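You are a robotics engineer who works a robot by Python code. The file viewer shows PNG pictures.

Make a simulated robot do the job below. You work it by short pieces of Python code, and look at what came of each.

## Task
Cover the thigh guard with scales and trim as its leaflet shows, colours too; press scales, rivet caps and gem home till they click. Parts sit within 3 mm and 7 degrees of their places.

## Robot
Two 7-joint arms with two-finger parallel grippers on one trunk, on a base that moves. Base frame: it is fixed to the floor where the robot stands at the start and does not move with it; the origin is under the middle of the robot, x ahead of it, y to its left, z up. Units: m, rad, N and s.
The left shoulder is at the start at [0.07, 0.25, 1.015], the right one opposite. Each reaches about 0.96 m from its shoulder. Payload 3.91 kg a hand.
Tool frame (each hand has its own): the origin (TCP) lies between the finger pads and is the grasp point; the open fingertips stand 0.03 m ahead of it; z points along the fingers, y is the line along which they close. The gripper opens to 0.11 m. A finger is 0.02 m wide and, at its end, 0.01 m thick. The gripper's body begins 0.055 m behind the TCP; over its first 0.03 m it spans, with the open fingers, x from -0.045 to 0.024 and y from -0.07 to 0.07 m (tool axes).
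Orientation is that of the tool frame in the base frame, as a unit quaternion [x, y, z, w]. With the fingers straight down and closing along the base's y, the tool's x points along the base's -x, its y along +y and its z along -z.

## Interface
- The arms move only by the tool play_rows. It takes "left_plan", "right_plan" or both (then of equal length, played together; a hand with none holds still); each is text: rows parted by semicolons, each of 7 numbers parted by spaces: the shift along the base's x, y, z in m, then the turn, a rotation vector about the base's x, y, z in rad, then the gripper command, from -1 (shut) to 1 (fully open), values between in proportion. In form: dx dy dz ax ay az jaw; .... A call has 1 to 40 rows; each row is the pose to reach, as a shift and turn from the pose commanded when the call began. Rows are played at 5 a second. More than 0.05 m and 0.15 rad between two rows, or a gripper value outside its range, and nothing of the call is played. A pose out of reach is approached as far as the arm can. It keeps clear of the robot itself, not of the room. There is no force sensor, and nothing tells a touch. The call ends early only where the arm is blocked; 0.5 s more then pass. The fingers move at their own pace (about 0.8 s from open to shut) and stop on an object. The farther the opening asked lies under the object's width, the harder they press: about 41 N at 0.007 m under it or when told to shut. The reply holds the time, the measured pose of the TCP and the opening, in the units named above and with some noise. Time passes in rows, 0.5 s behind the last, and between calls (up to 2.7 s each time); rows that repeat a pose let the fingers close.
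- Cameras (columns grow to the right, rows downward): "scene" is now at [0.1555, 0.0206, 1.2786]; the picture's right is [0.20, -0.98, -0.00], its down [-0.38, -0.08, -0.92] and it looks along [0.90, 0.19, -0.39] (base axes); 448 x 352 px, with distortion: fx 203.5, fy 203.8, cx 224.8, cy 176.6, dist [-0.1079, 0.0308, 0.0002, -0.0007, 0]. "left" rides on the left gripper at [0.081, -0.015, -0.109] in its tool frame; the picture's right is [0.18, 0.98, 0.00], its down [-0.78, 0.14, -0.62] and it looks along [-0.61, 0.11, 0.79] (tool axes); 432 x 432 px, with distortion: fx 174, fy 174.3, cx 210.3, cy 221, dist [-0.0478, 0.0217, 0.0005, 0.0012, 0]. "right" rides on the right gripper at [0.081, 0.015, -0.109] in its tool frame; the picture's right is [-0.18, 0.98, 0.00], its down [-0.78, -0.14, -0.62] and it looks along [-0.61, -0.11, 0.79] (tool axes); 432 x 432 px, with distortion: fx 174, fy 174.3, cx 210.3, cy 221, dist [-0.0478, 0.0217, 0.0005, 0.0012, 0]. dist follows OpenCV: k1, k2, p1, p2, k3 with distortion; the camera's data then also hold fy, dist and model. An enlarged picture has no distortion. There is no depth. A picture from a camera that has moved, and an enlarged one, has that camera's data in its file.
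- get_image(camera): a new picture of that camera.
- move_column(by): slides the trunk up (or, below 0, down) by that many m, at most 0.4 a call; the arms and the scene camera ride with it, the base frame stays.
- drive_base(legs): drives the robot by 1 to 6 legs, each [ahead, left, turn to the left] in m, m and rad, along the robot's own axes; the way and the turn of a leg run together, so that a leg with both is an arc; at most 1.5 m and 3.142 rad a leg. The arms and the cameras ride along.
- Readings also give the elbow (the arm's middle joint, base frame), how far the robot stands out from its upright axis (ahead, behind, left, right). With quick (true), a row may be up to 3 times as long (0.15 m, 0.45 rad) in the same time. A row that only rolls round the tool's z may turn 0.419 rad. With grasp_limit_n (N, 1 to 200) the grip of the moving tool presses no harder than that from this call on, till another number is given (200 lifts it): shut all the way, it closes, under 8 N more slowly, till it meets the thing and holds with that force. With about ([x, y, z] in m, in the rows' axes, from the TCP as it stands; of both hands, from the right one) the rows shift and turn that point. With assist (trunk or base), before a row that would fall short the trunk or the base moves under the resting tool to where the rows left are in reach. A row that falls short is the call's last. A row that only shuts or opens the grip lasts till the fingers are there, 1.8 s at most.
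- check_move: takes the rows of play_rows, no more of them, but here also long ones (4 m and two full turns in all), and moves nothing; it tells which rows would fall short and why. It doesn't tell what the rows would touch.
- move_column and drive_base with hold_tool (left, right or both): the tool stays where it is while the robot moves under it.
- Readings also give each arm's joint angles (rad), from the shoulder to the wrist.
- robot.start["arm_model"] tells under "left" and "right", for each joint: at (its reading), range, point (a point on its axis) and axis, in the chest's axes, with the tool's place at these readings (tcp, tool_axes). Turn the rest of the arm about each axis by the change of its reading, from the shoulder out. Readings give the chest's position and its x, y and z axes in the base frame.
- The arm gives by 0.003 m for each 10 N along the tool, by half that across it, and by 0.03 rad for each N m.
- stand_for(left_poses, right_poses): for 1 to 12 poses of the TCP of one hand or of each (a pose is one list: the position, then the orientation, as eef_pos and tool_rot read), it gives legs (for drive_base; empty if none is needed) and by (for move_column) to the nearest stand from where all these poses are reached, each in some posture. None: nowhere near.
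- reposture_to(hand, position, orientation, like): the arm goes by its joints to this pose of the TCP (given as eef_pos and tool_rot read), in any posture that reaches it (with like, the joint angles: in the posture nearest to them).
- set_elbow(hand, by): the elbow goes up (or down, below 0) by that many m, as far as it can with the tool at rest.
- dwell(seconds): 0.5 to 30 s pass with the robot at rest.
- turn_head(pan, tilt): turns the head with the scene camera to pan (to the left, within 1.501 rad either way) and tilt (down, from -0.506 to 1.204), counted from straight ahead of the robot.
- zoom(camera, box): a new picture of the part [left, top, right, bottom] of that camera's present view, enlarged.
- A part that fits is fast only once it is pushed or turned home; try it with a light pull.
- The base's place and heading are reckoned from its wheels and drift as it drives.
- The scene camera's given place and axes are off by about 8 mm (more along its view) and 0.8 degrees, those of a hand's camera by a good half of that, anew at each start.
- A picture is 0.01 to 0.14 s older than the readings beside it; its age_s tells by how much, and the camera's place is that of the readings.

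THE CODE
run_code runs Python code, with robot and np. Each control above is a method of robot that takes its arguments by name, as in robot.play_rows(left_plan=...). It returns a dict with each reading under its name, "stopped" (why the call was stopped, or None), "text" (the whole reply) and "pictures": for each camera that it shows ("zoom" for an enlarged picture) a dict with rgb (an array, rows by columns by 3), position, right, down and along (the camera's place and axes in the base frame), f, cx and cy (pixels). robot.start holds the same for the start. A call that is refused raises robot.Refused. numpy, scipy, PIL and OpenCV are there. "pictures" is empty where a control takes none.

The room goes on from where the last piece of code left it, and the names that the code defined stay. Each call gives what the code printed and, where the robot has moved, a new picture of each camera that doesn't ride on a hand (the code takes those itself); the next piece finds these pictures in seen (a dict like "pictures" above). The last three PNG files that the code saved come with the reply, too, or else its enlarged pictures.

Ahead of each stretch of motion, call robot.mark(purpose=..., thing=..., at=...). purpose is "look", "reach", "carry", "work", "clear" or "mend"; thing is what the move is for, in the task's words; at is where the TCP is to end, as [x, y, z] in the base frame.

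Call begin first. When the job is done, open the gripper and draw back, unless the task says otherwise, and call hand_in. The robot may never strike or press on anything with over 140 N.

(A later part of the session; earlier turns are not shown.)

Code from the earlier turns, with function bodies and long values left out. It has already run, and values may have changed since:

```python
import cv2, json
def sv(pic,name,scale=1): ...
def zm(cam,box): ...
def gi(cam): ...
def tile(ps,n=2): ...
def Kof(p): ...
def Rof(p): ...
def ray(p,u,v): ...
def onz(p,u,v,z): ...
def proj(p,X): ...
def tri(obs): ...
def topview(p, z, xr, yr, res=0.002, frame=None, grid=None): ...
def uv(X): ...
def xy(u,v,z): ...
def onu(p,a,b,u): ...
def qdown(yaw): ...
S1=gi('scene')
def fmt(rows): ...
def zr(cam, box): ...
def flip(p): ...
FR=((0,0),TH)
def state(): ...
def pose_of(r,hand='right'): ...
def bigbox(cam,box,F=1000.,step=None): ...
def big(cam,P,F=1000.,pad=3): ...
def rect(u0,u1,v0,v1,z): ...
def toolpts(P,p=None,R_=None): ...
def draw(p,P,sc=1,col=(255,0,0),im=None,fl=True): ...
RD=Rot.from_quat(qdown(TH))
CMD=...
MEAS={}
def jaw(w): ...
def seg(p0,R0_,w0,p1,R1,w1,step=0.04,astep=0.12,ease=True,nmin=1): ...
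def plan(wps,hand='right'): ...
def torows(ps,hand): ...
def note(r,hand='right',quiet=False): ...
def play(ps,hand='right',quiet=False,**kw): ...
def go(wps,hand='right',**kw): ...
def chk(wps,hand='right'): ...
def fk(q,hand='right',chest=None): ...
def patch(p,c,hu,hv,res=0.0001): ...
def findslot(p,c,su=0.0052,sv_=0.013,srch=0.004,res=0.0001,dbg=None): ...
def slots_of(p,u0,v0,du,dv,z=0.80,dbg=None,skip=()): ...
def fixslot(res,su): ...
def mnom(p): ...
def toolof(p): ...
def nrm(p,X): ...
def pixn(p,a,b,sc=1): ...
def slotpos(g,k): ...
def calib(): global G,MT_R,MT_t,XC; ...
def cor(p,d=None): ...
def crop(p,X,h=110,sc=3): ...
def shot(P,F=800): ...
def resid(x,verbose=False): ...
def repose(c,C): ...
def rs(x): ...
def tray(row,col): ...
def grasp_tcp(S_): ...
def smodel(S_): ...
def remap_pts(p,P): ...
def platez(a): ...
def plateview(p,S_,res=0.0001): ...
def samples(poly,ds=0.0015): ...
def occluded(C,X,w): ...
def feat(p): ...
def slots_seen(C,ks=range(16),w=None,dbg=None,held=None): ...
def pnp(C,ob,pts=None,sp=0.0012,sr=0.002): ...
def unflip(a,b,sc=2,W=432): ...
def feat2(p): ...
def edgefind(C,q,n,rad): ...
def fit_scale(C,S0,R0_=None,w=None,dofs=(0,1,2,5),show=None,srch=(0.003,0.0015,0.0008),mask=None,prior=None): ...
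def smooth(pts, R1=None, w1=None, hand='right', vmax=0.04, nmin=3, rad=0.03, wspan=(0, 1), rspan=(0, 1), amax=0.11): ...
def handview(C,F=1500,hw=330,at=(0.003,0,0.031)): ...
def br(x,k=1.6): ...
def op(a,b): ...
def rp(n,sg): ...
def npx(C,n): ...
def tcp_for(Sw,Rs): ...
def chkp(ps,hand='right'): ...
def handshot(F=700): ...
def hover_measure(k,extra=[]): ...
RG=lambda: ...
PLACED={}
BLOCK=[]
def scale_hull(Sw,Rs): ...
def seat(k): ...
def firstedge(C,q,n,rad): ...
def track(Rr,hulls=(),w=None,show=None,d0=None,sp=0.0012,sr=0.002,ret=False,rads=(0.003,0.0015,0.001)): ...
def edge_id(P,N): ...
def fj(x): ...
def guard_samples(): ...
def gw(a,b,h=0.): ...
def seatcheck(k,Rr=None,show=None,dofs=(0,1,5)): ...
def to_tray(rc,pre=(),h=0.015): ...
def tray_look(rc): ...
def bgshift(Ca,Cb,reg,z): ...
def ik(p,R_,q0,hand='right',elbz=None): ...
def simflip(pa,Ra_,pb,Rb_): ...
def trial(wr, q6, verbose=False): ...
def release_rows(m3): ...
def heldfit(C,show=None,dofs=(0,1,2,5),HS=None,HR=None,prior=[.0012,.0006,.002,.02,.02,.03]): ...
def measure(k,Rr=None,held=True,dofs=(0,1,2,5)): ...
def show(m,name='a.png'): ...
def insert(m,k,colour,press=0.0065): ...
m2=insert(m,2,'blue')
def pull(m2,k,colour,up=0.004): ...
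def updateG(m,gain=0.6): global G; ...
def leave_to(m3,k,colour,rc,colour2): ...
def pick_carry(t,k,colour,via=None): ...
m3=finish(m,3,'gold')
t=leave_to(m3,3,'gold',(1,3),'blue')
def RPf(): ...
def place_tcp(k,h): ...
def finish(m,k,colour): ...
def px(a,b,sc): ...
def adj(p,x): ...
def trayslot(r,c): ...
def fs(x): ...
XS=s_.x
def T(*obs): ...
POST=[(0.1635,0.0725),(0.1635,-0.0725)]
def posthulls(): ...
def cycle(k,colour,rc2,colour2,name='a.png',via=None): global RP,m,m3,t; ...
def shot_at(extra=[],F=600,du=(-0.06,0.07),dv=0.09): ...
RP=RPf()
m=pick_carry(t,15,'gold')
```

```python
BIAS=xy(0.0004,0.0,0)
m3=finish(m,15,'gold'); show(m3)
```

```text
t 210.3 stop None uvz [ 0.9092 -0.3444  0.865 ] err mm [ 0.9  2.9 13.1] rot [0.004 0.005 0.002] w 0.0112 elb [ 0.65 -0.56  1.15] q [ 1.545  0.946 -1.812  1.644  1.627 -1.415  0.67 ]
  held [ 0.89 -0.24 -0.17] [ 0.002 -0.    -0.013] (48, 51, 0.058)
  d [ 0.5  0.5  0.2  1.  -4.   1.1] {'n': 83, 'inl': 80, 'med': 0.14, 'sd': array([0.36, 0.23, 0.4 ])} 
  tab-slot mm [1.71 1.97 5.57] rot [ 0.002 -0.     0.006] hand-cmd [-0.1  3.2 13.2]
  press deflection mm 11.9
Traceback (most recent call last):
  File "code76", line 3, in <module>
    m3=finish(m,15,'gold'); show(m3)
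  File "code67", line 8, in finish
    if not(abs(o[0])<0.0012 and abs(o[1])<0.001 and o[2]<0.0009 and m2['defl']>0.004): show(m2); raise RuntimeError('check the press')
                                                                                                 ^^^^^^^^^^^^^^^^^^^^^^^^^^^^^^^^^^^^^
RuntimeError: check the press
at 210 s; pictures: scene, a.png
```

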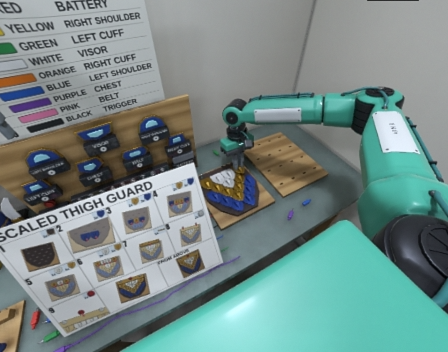

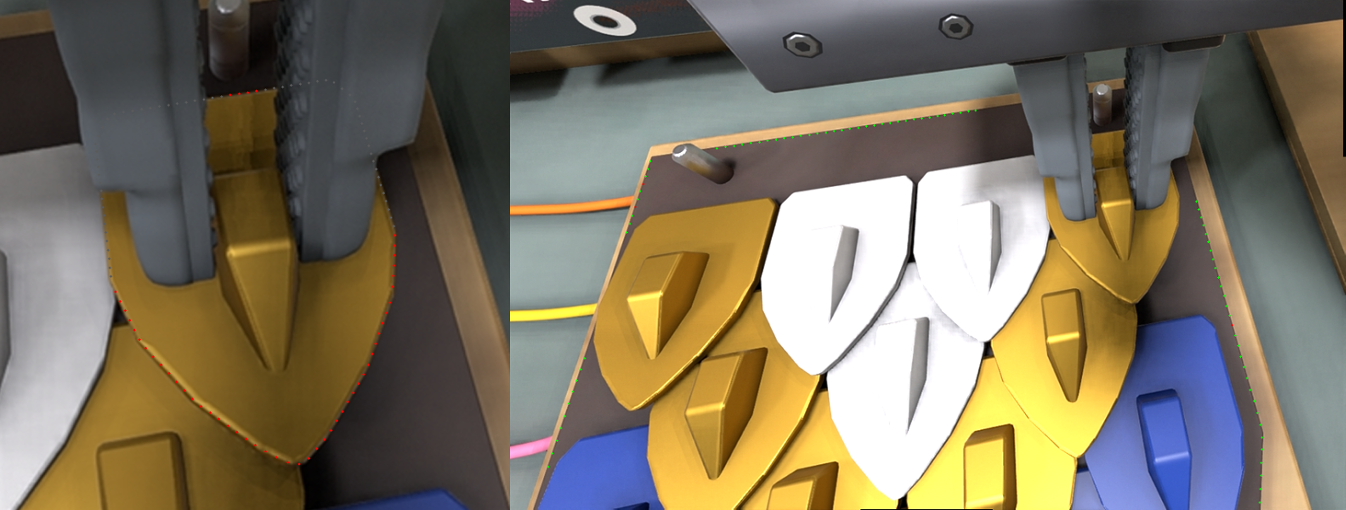

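```python
robot.mark(purpose='mend',thing='gold scale',at=list(place_tcp(15,0.008)))
c=CMD['right']['p']; Rn=CMD['right']['R']; lat=(BIAS-m2['off'])*[1,1,0]*0.6
r=play([(c+[0,0,0.008],Rn,0.),(c+[0,0,0.0135],Rn,0.),(c+lat+[0,0,0.0145],Rn,0.)])
m=measure(15); show(m)
```

```text
t 211.4 stop None uvz [ 0.9084 -0.3479  0.866 ] err mm [ 0.8  0.5 -0.4] rot [0.002 0.003 0.002] w 0.0112 elb [ 0.64 -0.56  1.15] q [ 1.55   0.958 -1.808  1.663  1.621 -1.422  0.677]
  held [ 0.85 -0.25  0.05] [ 0.002 -0.    -0.015] (50, 50, 0.044)
  d [ 2.3  0.5 -0.2  0.3 -1.1  2.5] {'n': 83, 'inl': 79, 'med': 0.137, 'sd': array([0.38, 0.21, 0.39])} 
  tab-slot mm [ 0.97 -0.27  6.81] rot [0.002 0.001 0.011] hand-cmd [0.  2.2 0.2]
at 211 s; pictures: scene, a.png
```

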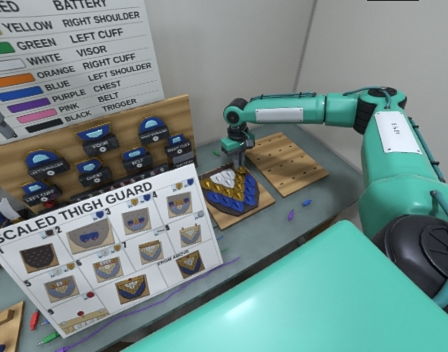

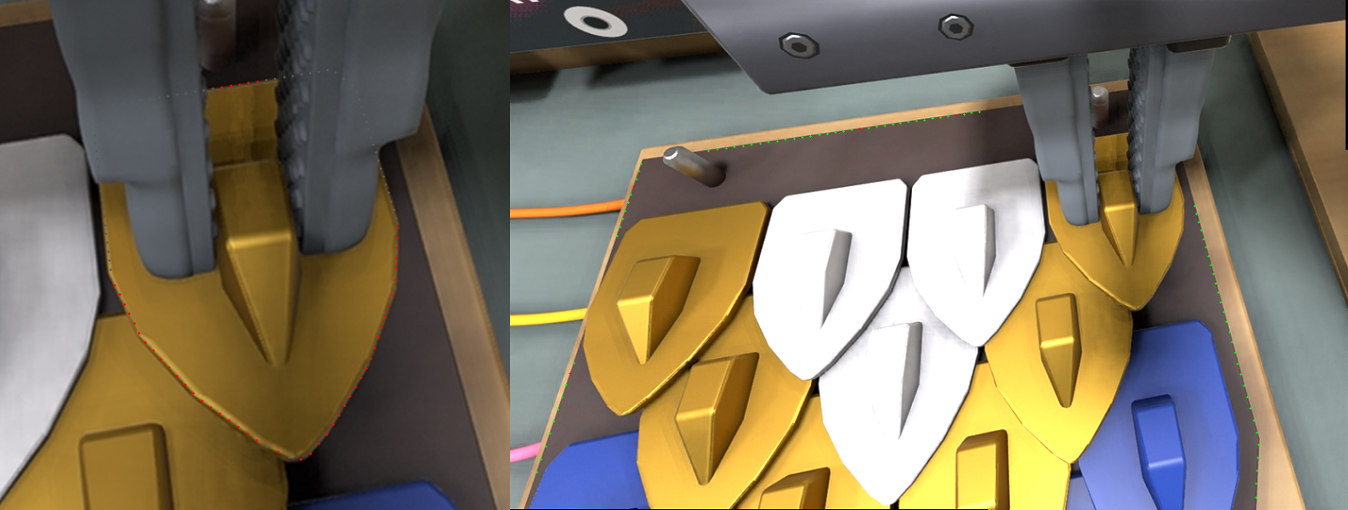

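```python
m3=finish(m,15,'gold'); show(m3)
```

```text
t 212.6 stop None uvz [ 0.9064 -0.3462  0.8599] err mm [-0.6  1.9  6.8] rot [-0.002 -0.002  0.002] w 0.0112 elb [ 0.65 -0.56  1.15] q [ 1.532  0.953 -1.808  1.655  1.611 -1.408  0.686]
  held [ 0.93 -0.24 -0.11] [ 0.002 -0.    -0.013] (52, 52, 0.053)
  d [ 0.9  0.7  0.9 -0.6 -3.   1.8] {'n': 84, 'inl': 83, 'med': 0.114, 'sd': array([0.35, 0.21, 0.37])} 
  tab-slot mm [ 0.44 -0.05 -0.7 ] rot [-0.001 -0.003 -0.001] hand-cmd [-0.1  2.2  5.8]
  press deflection mm 5.6
  held [ 0.78 -0.26  0.29] [ 0.001 -0.    -0.009] (52, 52, 0.068)
  d [ 1.7 -0.  -0.6  2.  -1.2  5.5] {'n': 84, 'inl': 75, 'med': 0.121, 'sd': array([0.38, 0.21, 0.38])} 
  tab-slot mm [ 0.21  0.07 -0.32] rot [ 0.    -0.005 -0.003] hand-cmd [-0.5  2.3 -2.2]
  PULL: hand rose 1.4 mm (over the guard 0.80), scale rose from the guard 0.38 mm, w 0.0115
Traceback (most recent call last):
  File "code78", line 2, in <module>
    m3=finish(m,15,'gold'); show(m3)
  File "code67", line 10, in finish
    if not(m3['rel']<0.0007 and (m3['hrel']<0.0006 or m3['rel']<0.3*m3['hrel'])): show(m3); raise RuntimeError('check the pull')
                                                                                            ^^^^^^^^^^^^^^^^^^^^^^^^^^^^^^^^^^^^
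RuntimeError: check the pull
at 214 s; pictures: scene, a.png
```

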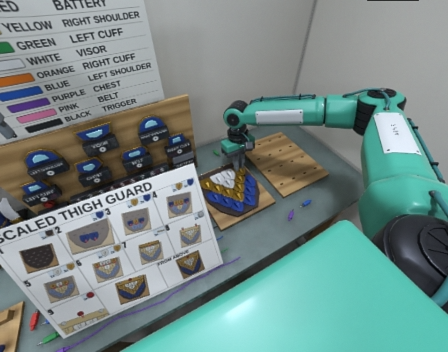

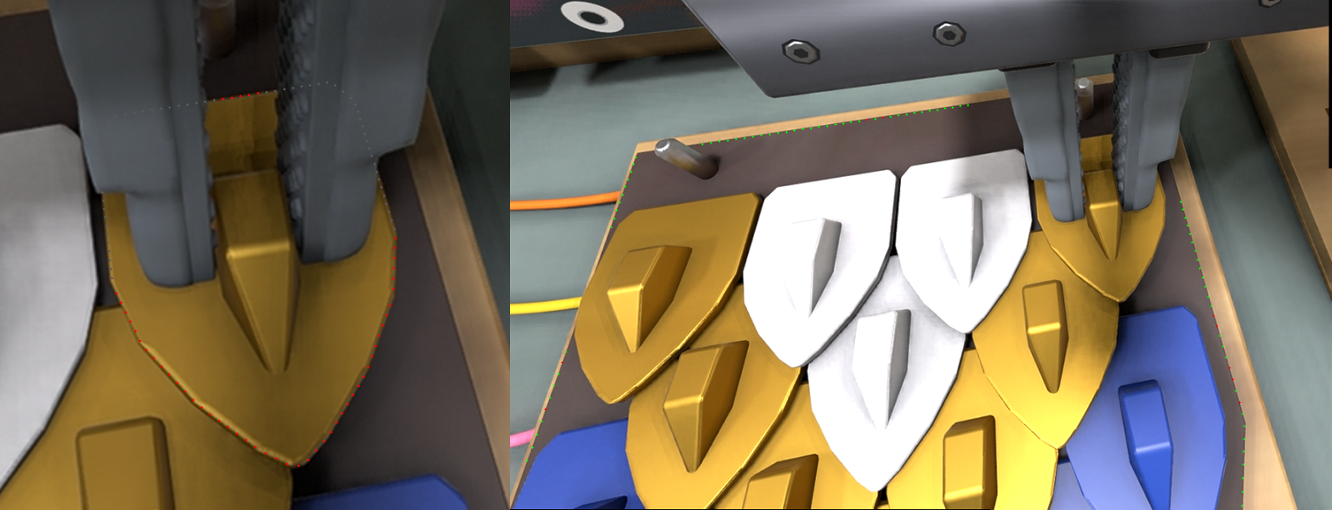

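```python
r=play([(CMD['right']['p']+[0,0,0.003],CMD['right']['R'],0.)])
m4=measure(15); print('hand over guard',(m4['C']['tp'][2]-m2['C']['tp'][2])*1e3,'scale',(m4['off'][2]-m2['off'][2])*1e3); show(m4)
```

```text
t 214.1 stop None uvz [ 0.9047 -0.3454  0.8634] err mm [-2.2  2.8 -1.5] rot [-0.001 -0.     0.002] w 0.0115 elb [ 0.65 -0.56  1.14] q [ 1.539  0.96  -1.803  1.669  1.613 -1.417  0.693]
  held [ 0.87 -0.25  0.13] [ 0.001 -0.    -0.006] (52, 52, 0.051)
  d [ 0.4 -0.  -2.1  9.6 -1.9  0. ] {'n': 84, 'inl': 74, 'med': 0.122, 'sd': array([0.37, 0.21, 0.39])} 
  tab-slot mm [-0.66  0.42  1.33] rot [ 0.007 -0.007 -0.009] hand-cmd [-1.3  2.4 -3.8]
hand over guard 2.283387777239132 scale 2.033191570195658
at 214 s; pictures: scene, a.png
```

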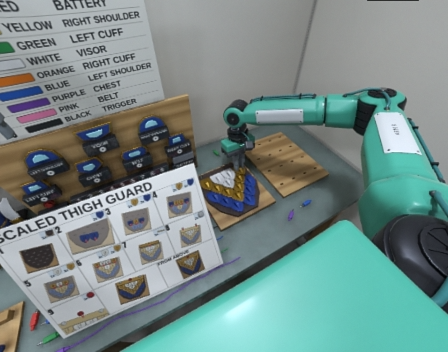

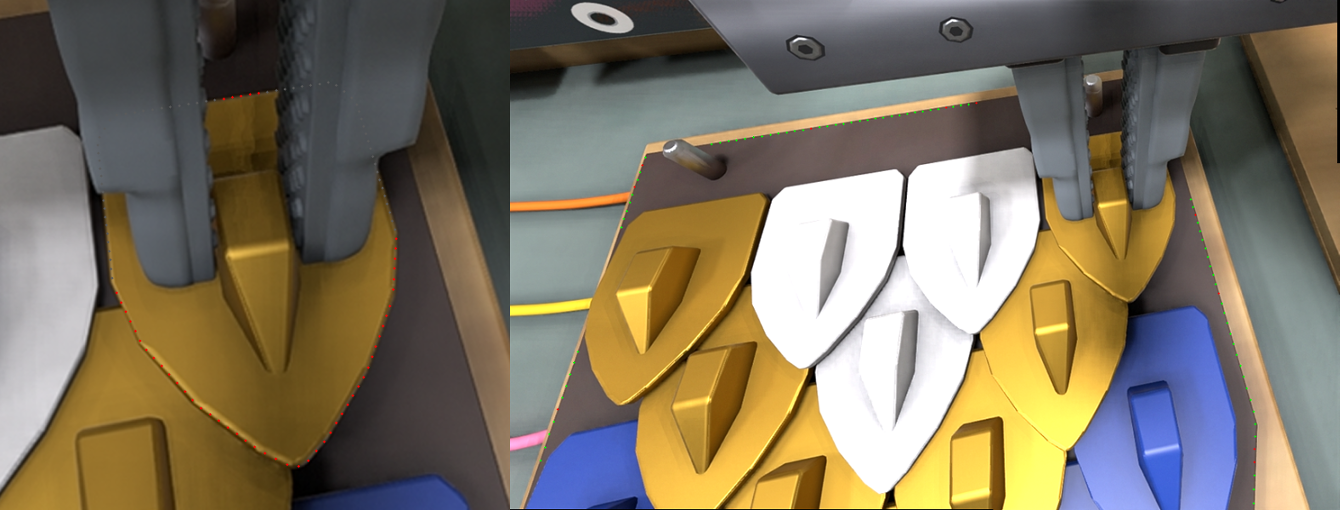

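```python
A_=handview(m2['C'],F=900,hw=400); B_=handview(m4['C'],F=900,hw=400)
def shiftat(A_,B_,x0,y0,x1,y1):
    a=cv2.cvtColor(A_[y0:y1,x0:x1],cv2.COLOR_RGB2GRAY).astype(np.float32); b=cv2.cvtColor(B_[y0:y1,x0:x1],cv2.COLOR_RGB2GRAY).astype(np.float32)
    cc,M=cv2.findTransformECC(a,b,np.eye(2,3,dtype=np.float32),cv2.MOTION_TRANSLATION,(3,100,1e-6),None,3); return np.round([M[0,2],M[1,2],cc],2)
for nm,bx in dict(white=(60,300,270,560),gold=(230,560,400,760),blue=(450,580,620,780),post=(375,190,410,260),held=(340,430,500,580)).items(): print(nm,shiftat(A_,B_,*bx))
print('tray',bgshift(m2['C'],m4['C'],(0.86,0.95,-0.41,-0.385),0.80))
sv(np.dstack([cv2.cvtColor(br(A_),cv2.COLOR_RGB2GRAY),cv2.cvtColor(br(B_),cv2.COLOR_RGB2GRAY),cv2.cvtColor(br(B_),cv2.COLOR_RGB2GRAY)]),'a.png',1.3)
```

```text
white [0.55 2.   1.  ]
gold [-1.15  0.13  0.99]
blue [-0.24 -0.06  0.99]
post [0.69 1.24 0.98]
held [-0.61  0.24  0.99]
tray [-0.15 -0.43  0.99]
at 214 s; pictures: a.png
```

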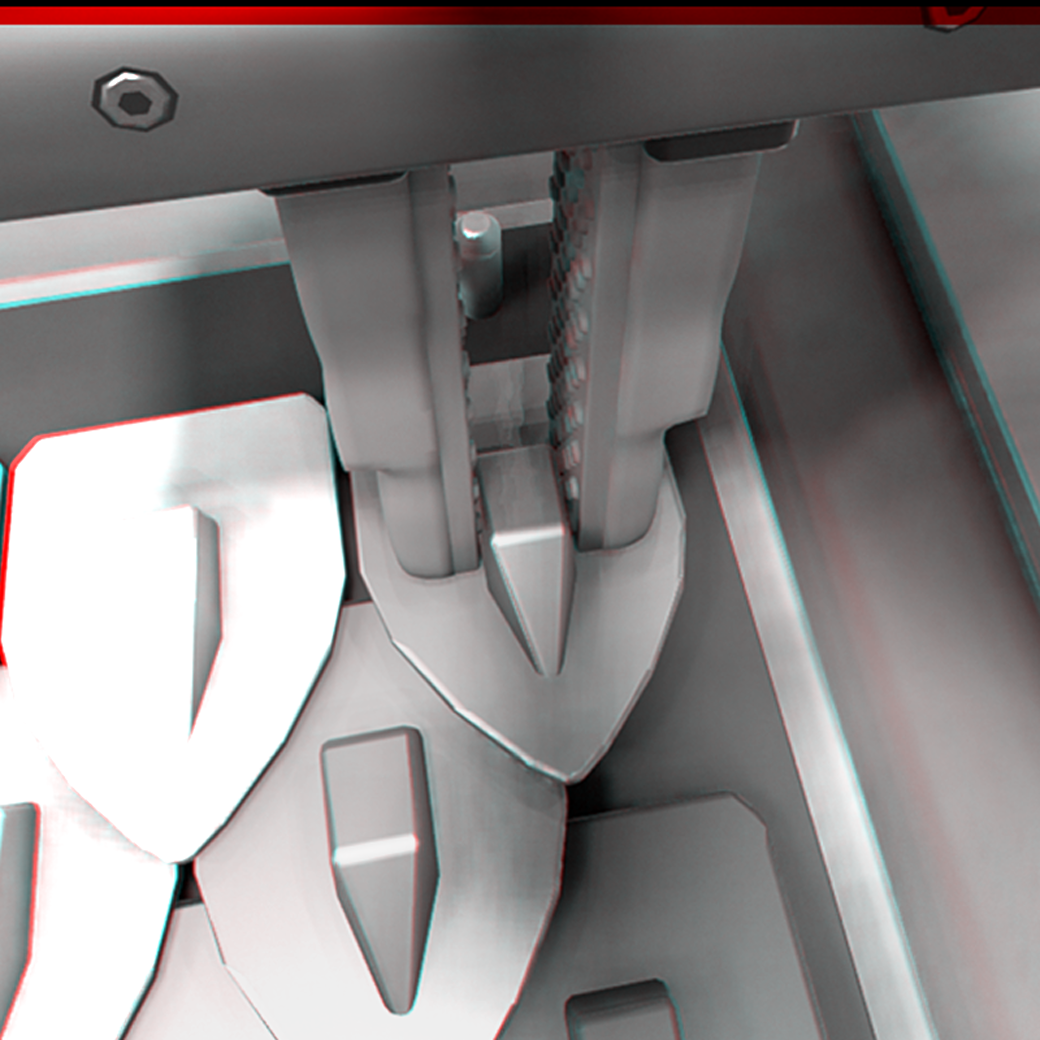

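```python
PLACED[15]='gold'; updateG(m2,0.5)
for nm,q in dict(whiteleg=(168,640),endleg=(387,712),leg2=(478,700),backleg=(503,645),leg1=(733,1022),backleg1=(842,860),wallL=(150,575),wallL2=(0,620),corner=(340,520)).items(): print(nm,uv(onz(S1,q[0]/3,q[1]/3,0.0)))
print('pole',uv(onz(S1,573/3,548/3,0.83)))
BASE=xy(*uv(np.array([0.3188,0.0981,0]))); print(uv(BASE))
# left arm's parking pose, right arm's travel pose
CMD['left']=dict(p=MEAS['left']['p'].copy(),R=MEAS['left']['R'],w=0.11)
m4['g']=m3['g']
def both(pl,pr):
    n=max(len(pl),len(pr)); pl=pl+[pl[-1]]*(n-len(pl)); pr=pr+[pr[-1]]*(n-len(pr)); return pl,pr
pre=[(m3['g']+[0,0,0.001],CMD['right']['R'],0.0),(m3['g']+[0,0,0.001],CMD['right']['R'],0.024)]
save=dict(CMD['right']); CMD['right']=dict(p=pre[-1][0],R=pre[-1][1],w=0.024); c0=CMD['right']['p']
pr=pre+smooth([c0+[0,0,0.07],xy(0.73,-0.27,1.12)],R1=RD,rspan=(0.2,1),rad=0.04); CMD['right']=save
pl=smooth([xy(0.70,0.33,1.20),xy(0.60,0.42,1.10)],hand='left',nmin=len(pr),rad=0.05)
pl,pr=both(pl,pr); print(len(pl))
print(robot.check_move(left_plan=torows(pl,'left'),right_plan=torows(pr,'right'))['text'])
```

```text
G [ 774.3 -279.7  821.4   18.6]
whiteleg [0.24   2.5709 0.    ]
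endleg [0.6163 1.5932 0.    ]
leg2 [0.8329 1.4294 0.    ]
backleg [1.0536 1.603  0.    ]
leg1 [0.6181 0.3217 0.    ]
backleg1 [1.0501 0.3222 0.    ]
wallL [0.3053 3.2253 0.    ]
wallL2 [-0.1909  3.2649  0.    ]
corner [1.1307 3.1195 0.    ]
pole [0.6751 0.7142 0.83  ]
[ 0.3336 -0.0005  0.    ]
16
every row is in reach
at 214 s; pictures: scene
```

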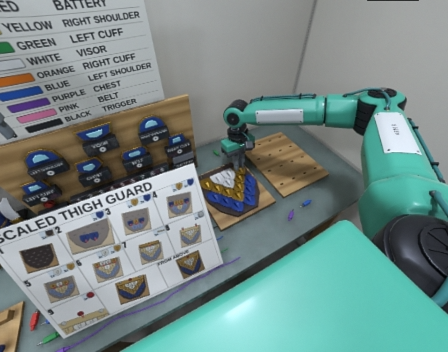

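```python
def play2(pl,pr,**kw):
    r=robot.play_rows(left_plan=torows(pl,'left'),right_plan=torows(pr,'right'),**kw)
    for h,ps in(('left',pl),('right',pr)): CMD[h]=dict(p=ps[-1][0].copy(),R=ps[-1][1],w=ps[-1][2])
    note(r,'left'); note(r,'right'); print(r['stands out']); return r
robot.mark(purpose='clear',thing='gold scale',at=list(pr[-1][0]))
r=play2(pl,pr)
RH=shot(rect(0.73,0.97,-0.40,-0.16,0.821),F=900); CH,dH,info=track(RH); print(np.round(dH*1e3,1),info)
sv(topview(CH,0.828,(0.71,0.98),(-0.41,-0.15),0.0003,frame=FR),'a.png')
```

```text
t 218.5 stop None uvz [0.5987 0.422  1.0992] err mm [-1.3  2.  -0.8] rot [-0.002  0.     0.   ] w 0.1098 elb [0.35 0.65 1.13] q [ 2.103  1.765 -1.529  2.475  1.974 -1.99   0.796]
t 218.5 stop None uvz [ 0.7283 -0.2704  1.1226] err mm [-1.7 -0.4  2.6] rot [-0.003  0.007 -0.003] w 0.0236 elb [ 0.58 -0.6   1.24] q [ 1.986  1.119 -1.55   2.271  1.97  -1.756  1.19 ]
[0.451, 0.29, 0.72, 0.67]
[2.2 0.2 1.4 0.5 4.2 5.7] {'n': 179, 'inl': 156, 'med': 0.084, 'sd': array([0.31, 0.38, 0.28])}
at 219 s; pictures: scene, a.png
```

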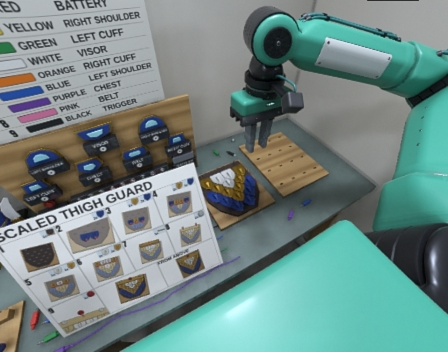

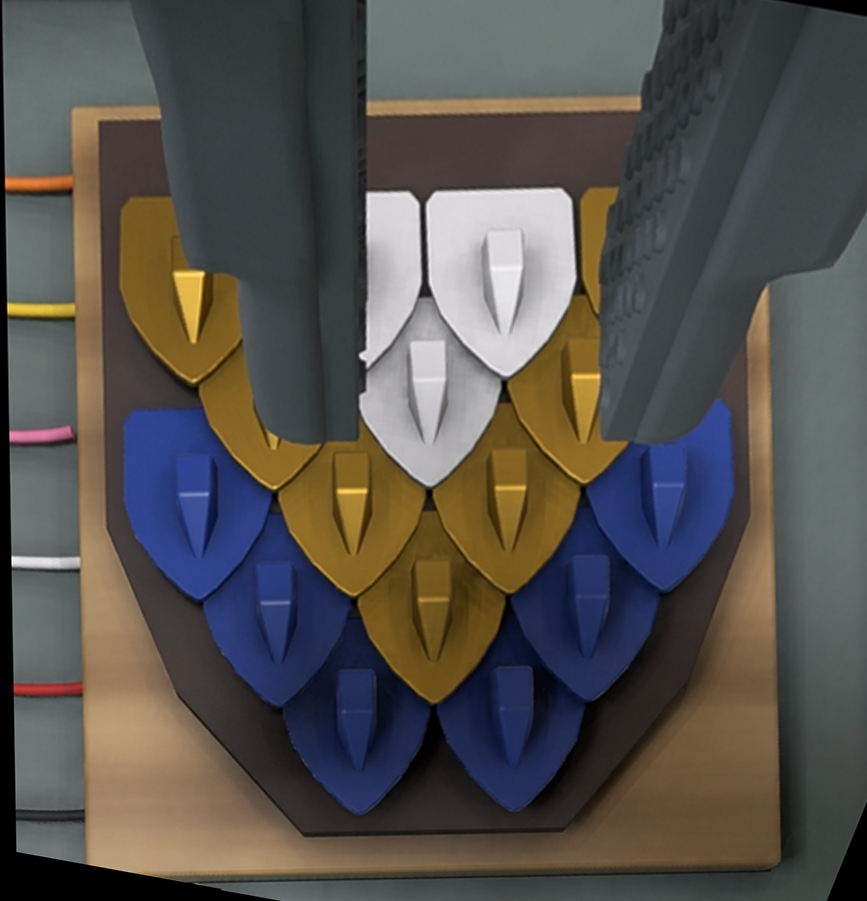

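```python
robot.mark(purpose='look',thing='way to the trim',at=list(CMD['right']['p']))
r=robot.turn_head(pan=1.45,tilt=0.6)
S2=gi('scene'); sv(S2,'s.png',2.5)
```

```text
at 221 s; pictures: scene, s.png
```

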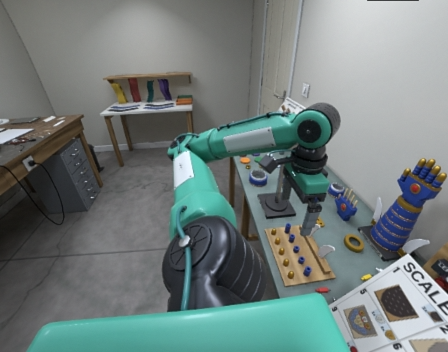

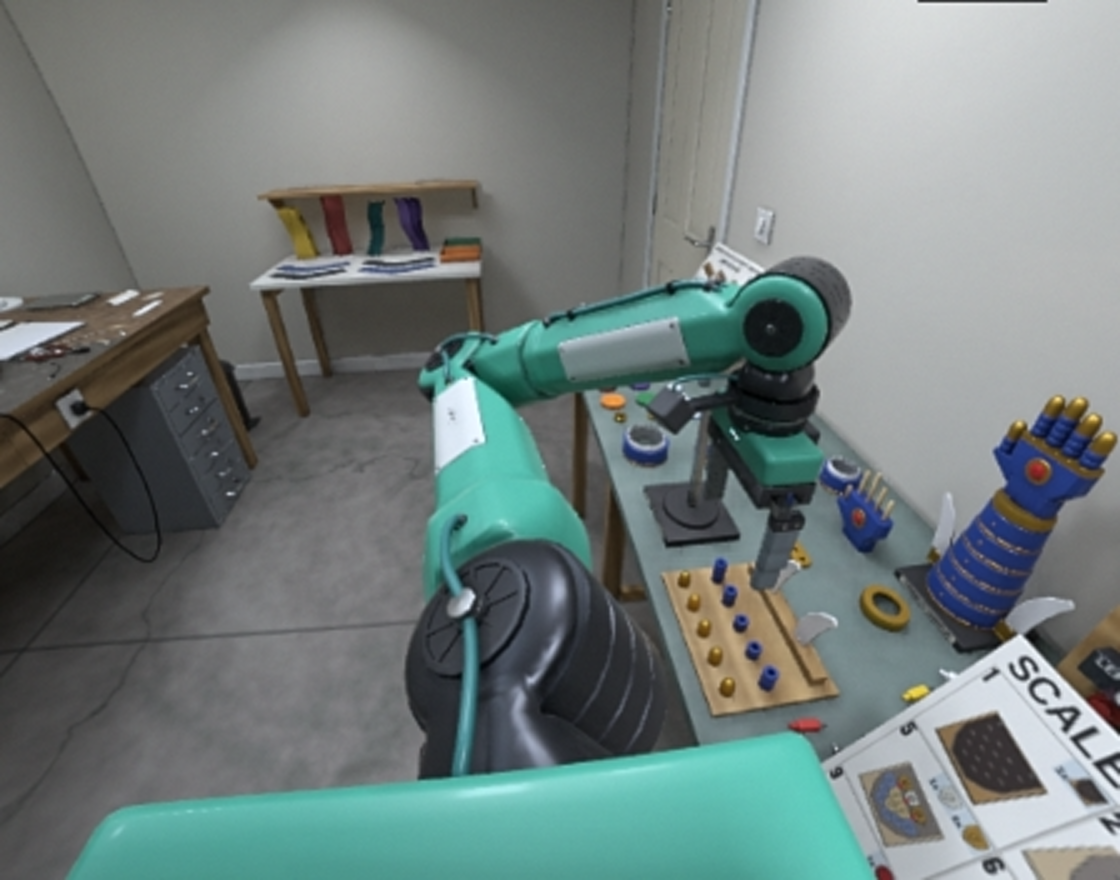

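```python
S2c=adj(S2,XS)
for nm,q,z in(('cab',(218,527),0),('leg',(250,466),0),('top',(208,289),0.85),('top2',(0,412),0.85),('cable',(150,560),0.2),('frontleg',(610,600),0.33)): print(nm,uv(onz(S2c,*px(*q,2.5),z)))
```

```text
cab [-0.8301  1.7384  0.    ]
leg [-0.8566  2.1699  0.    ]
top [-0.7604  2.1833  0.85  ]
top2 [-0.8147  1.2165  0.85  ]
cable [-0.8258  1.3603  0.2   ]
frontleg [0.6284 0.9467 0.33  ]
at 221 s; pictures: none, as the robot has not moved
```

```python
robot.mark(purpose='reach',thing='trim',at=list(xy(0.445,0.53,0.72)))
r=robot.drive_base(legs=[[-0.28,0.80,0.0]]); note(r,quiet=True); print(r['stopped'],uv(np.r_[r['robot x, y, heading'][:2],0]),r['robot x, y, heading'],uv(MEAS['right']['p']),uv(MEAS['left']['p']))
if not r['stopped'] and uv(MEAS['right']['p'])[0]<0.48:
    r=robot.move_column(by=-0.4); note(r,quiet=True); print(r['stopped'],uv(MEAS['right']['p']),r['chest position'])
    r=robot.turn_head(pan=-0.2,tilt=0.7); note(r,quiet=True)
S3=gi('scene'); sv(S3,'s.png',3)
```

```text
None [0.0514 0.7997 0.    ] [-0.1872, 0.7792, 0.298] [0.4532 0.5285 1.1216] [0.3217 1.2217 1.0978]
None [0.4518 0.5271 0.7221] [-0.1842, 0.7794, 0.76]
at 233 s; pictures: scene, s.png
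```

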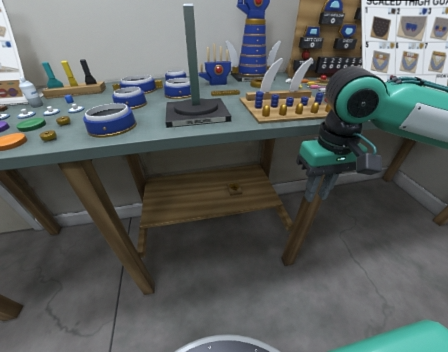

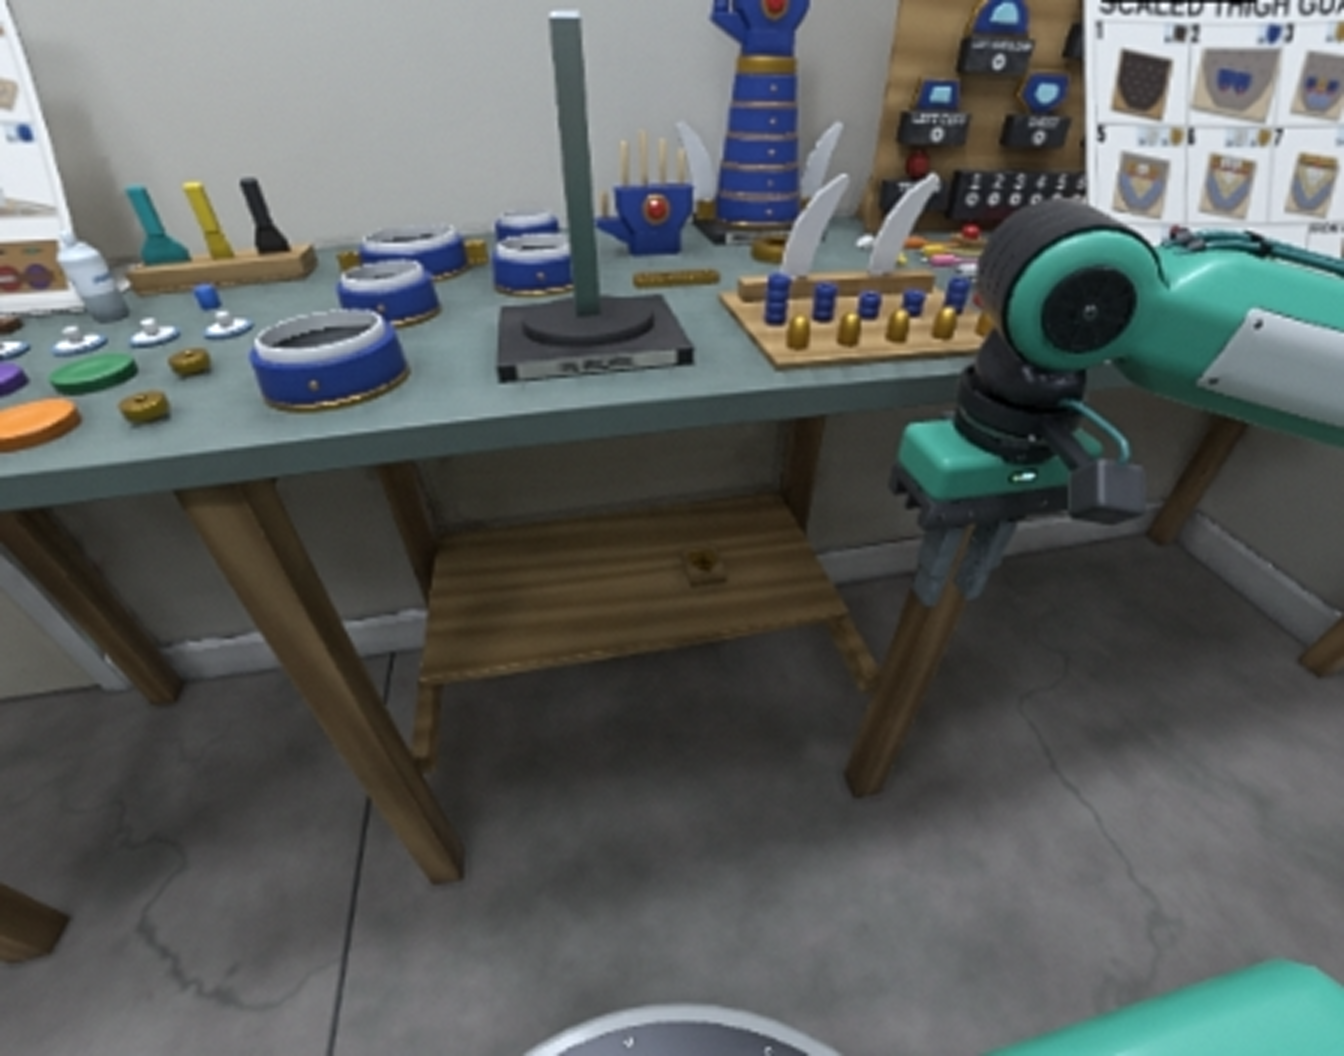

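```python
a=zm('scene',[200,162,275,221]); b=zm('scene',[190,55,280,125]); c=zm('scene',[260,45,350,115]); d=zm('scene',[100,55,200,135])
sv(tile([br(a['rgb'],2),b,c,d]),'a.png',1.5)
a=zm('scene',[0,40,110,150]); b=zm('scene',[340,0,448,100]); Lx=gi('left'); Rx=gi('right')
sv(tile([a,b,flip(Lx),flip(Rx)]),'b.png',1.5)
```

```text
at 233 s; pictures: a.png, b.png
```

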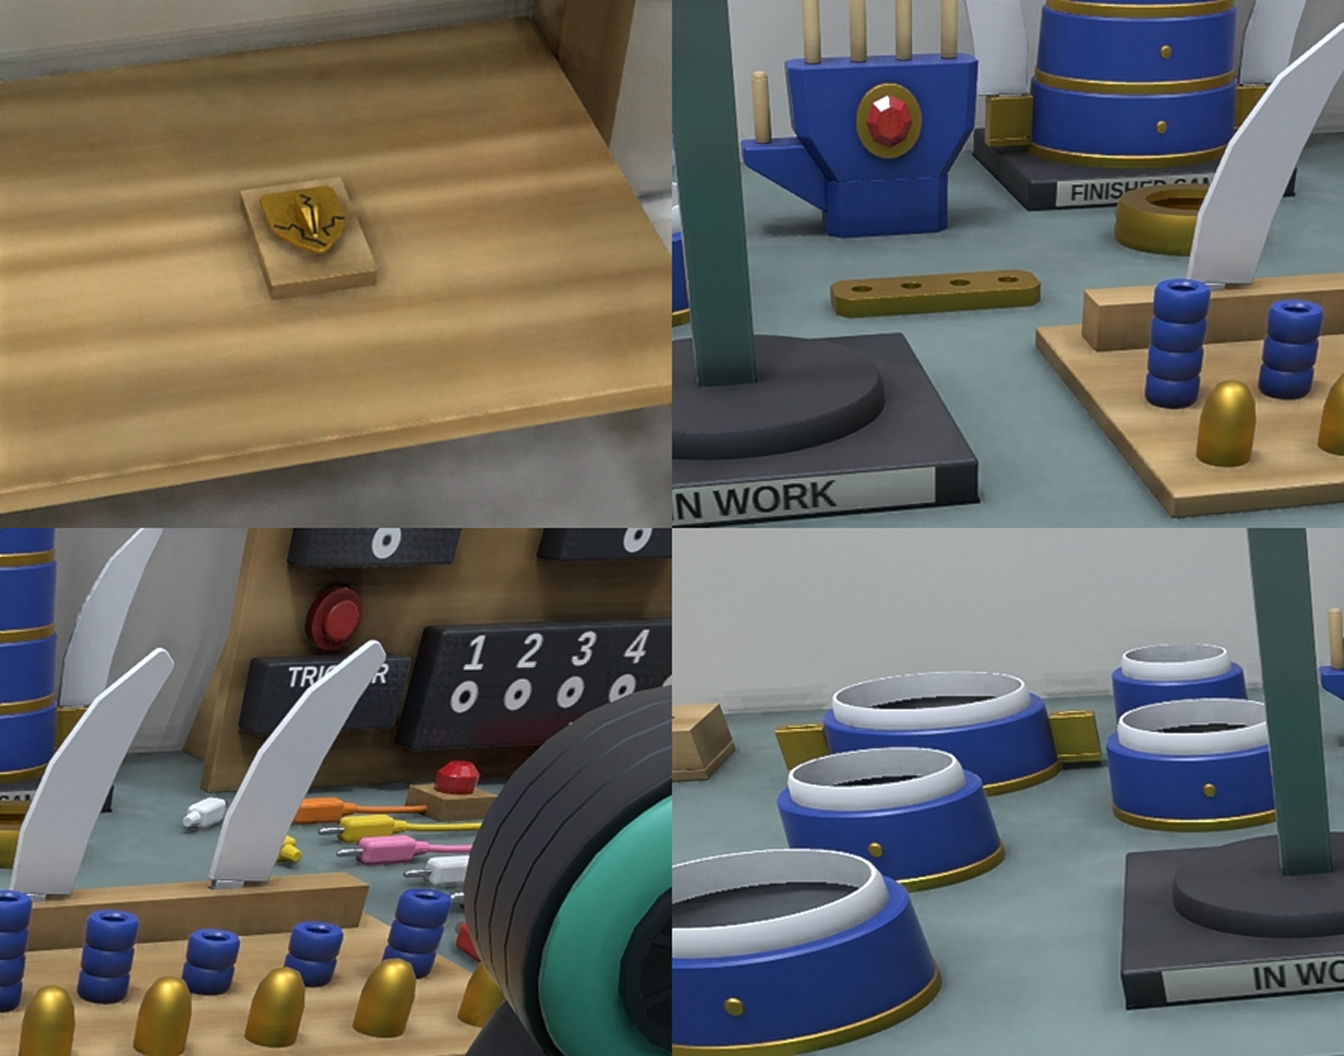

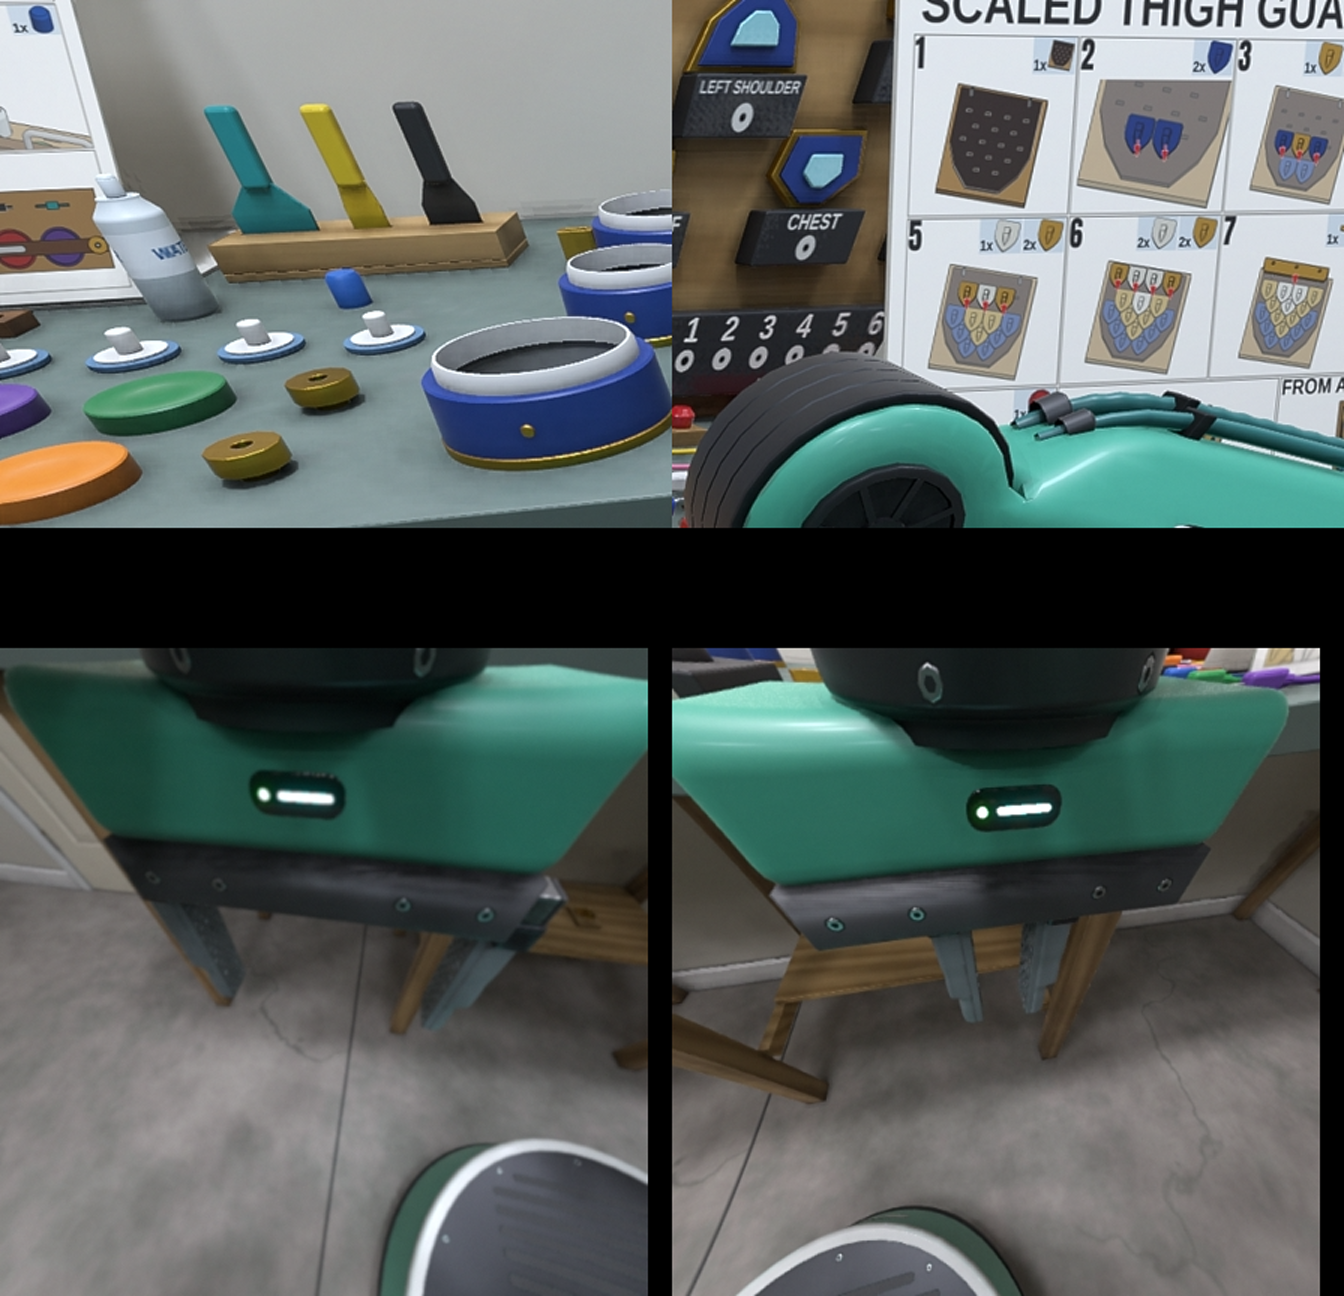

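```python
G3=bigbox('scene',[255,55,345,100],F=1200); sv(br(G3['rgb'],1.5),'c.png',2)
robot.mark(purpose='look',thing='trim',at=list(xy(0.45,0.53,1.12)))
r=robot.move_column(by=0.4); note(r,quiet=True); print(r['stopped'],uv(MEAS['right']['p']),r['chest position'])
S4=gi('scene')
A4=bigbox('scene',[0,0,448,200],F=620); sv(A4,'a.png',0.95)
r=robot.turn_head(pan=1.5,tilt=0.45); note(r,quiet=True)
S5=gi('scene'); sv(S5,'s.png',3)
```

```text
None [0.4513 0.5287 1.1216] [-0.184, 0.7803, 1.1596]
at 241 s; pictures: scene, c.png, a.png, s.png
```

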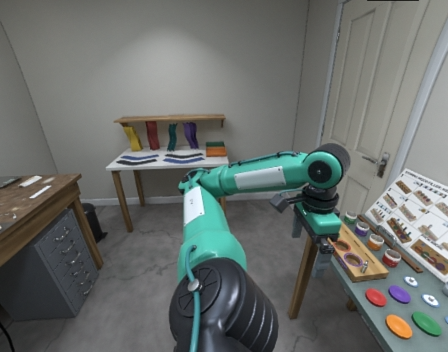

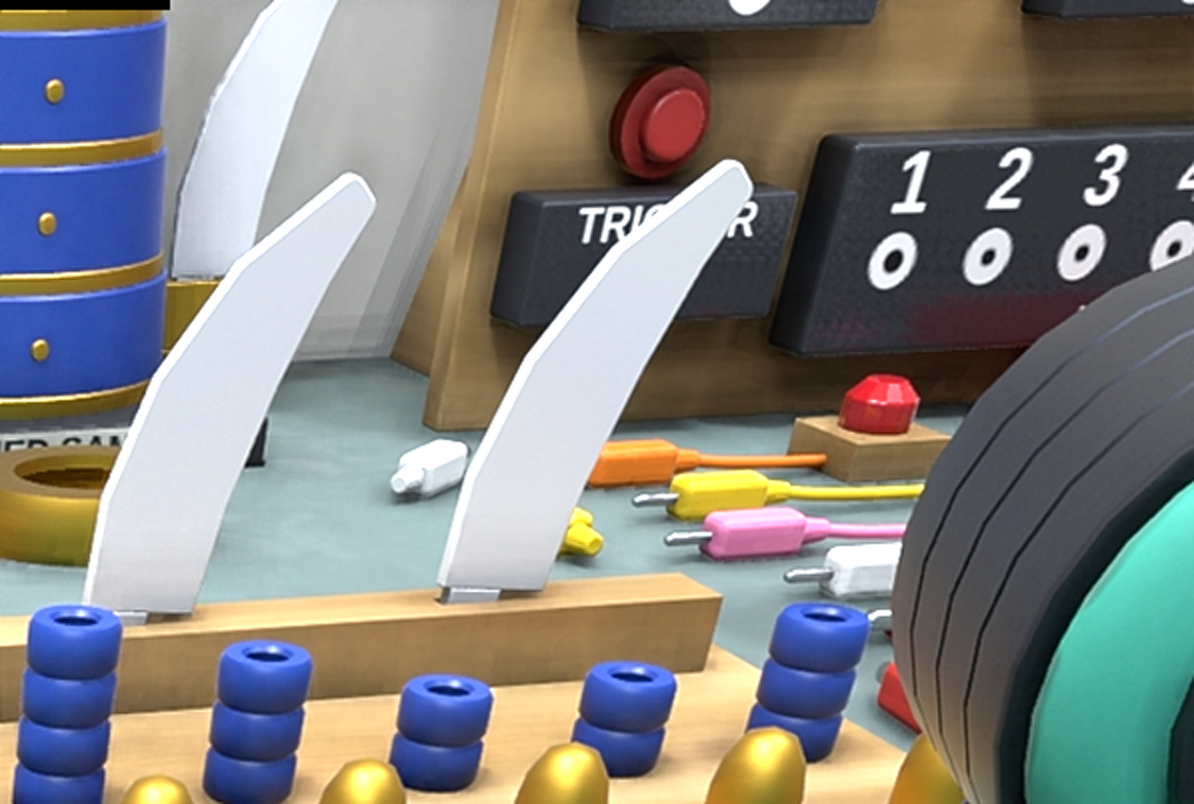

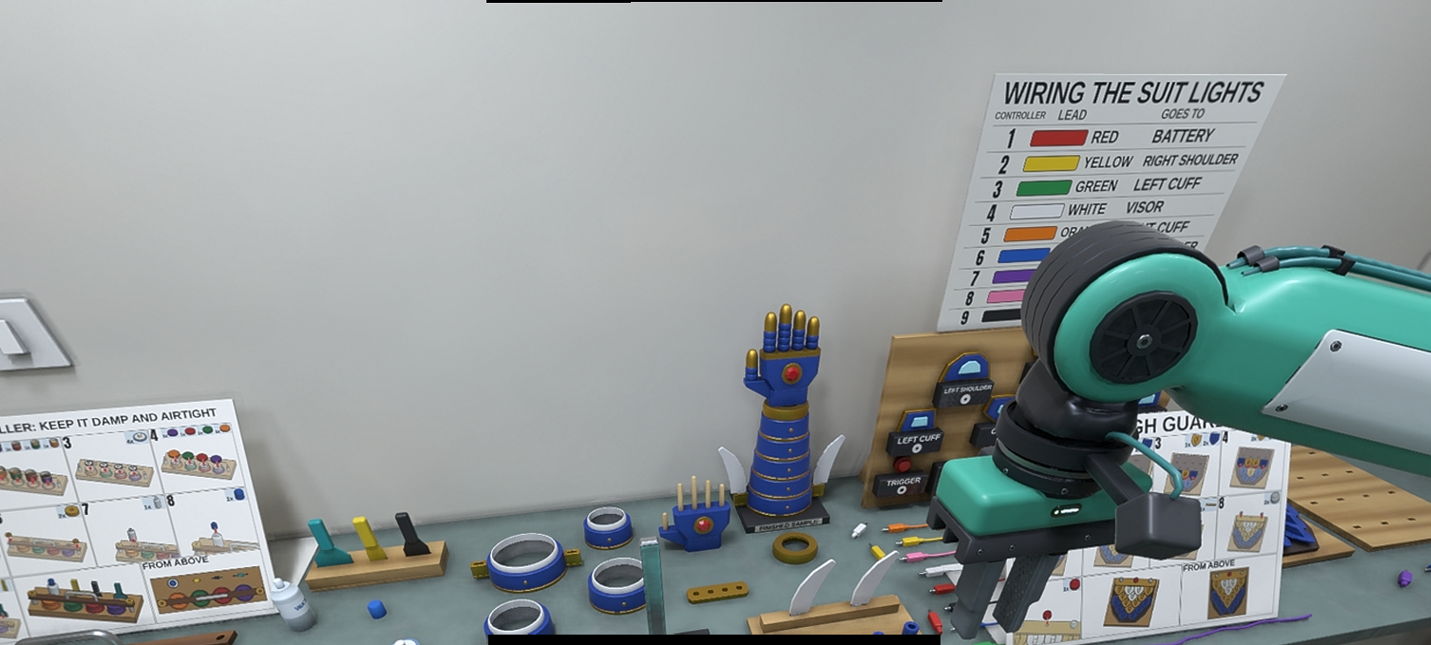

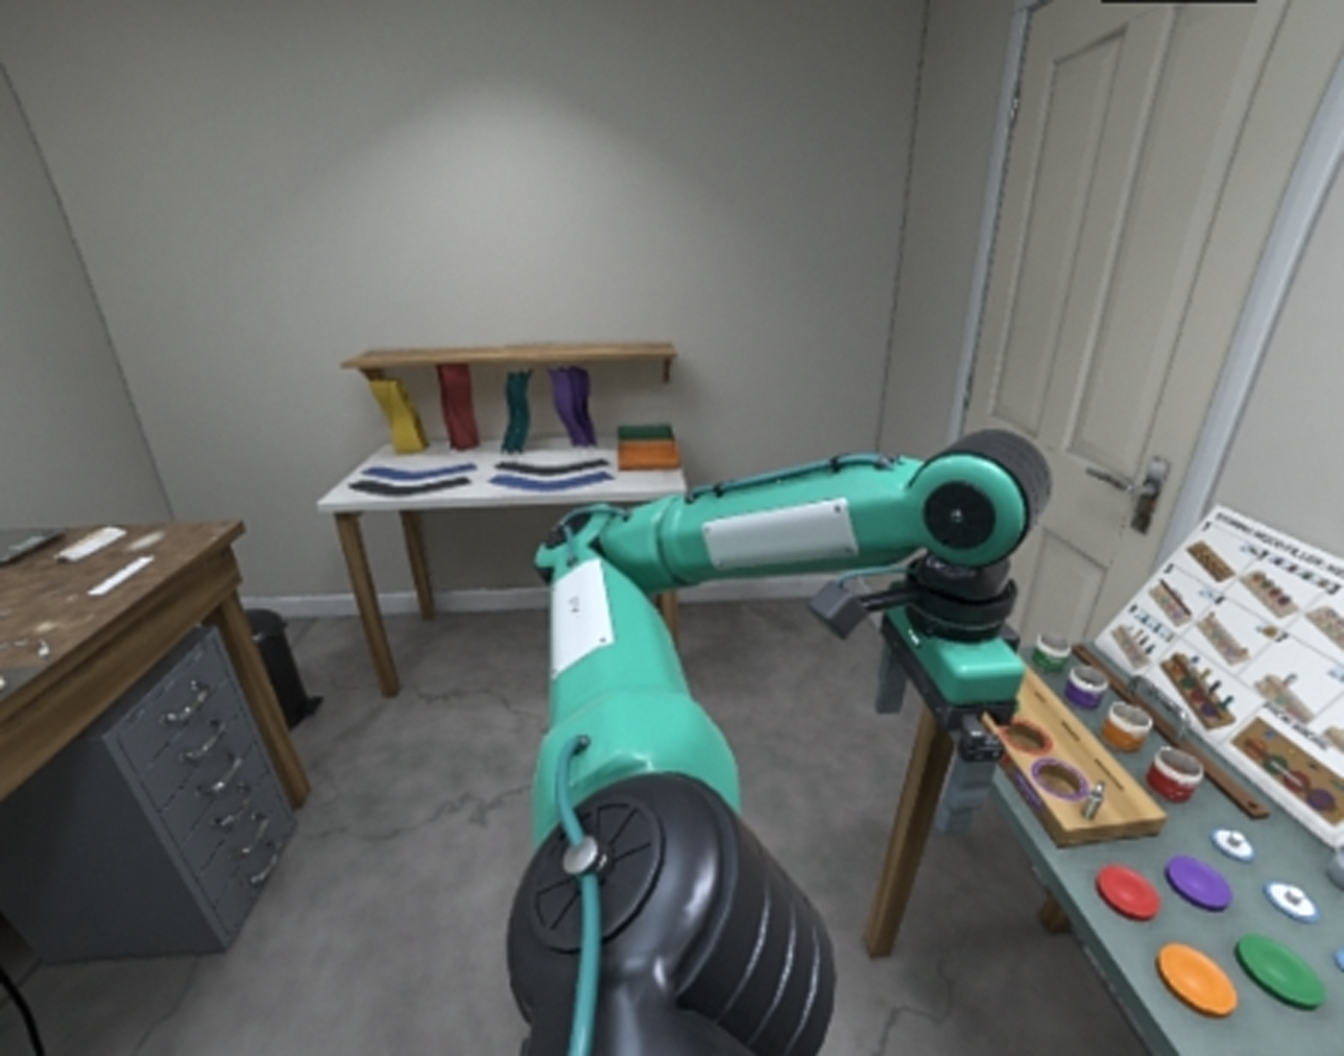

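```python
a=zm('scene',[100,108,175,175]); b=zm('scene',[160,108,235,175]); c=zm('scene',[0,160,90,240]); d=zm('scene',[325,190,448,300])
sv(tile([br(a['rgb'],1.3),br(b['rgb'],1.3),br(c['rgb'],1.3),d]),'a.png',1.5)
r=robot.turn_head(pan=-1.5,tilt=0.45); note(r,quiet=True)
S6=gi('scene'); sv(S6,'s.png',3)
```

```text
at 244 s; pictures: scene, a.png, s.png
```

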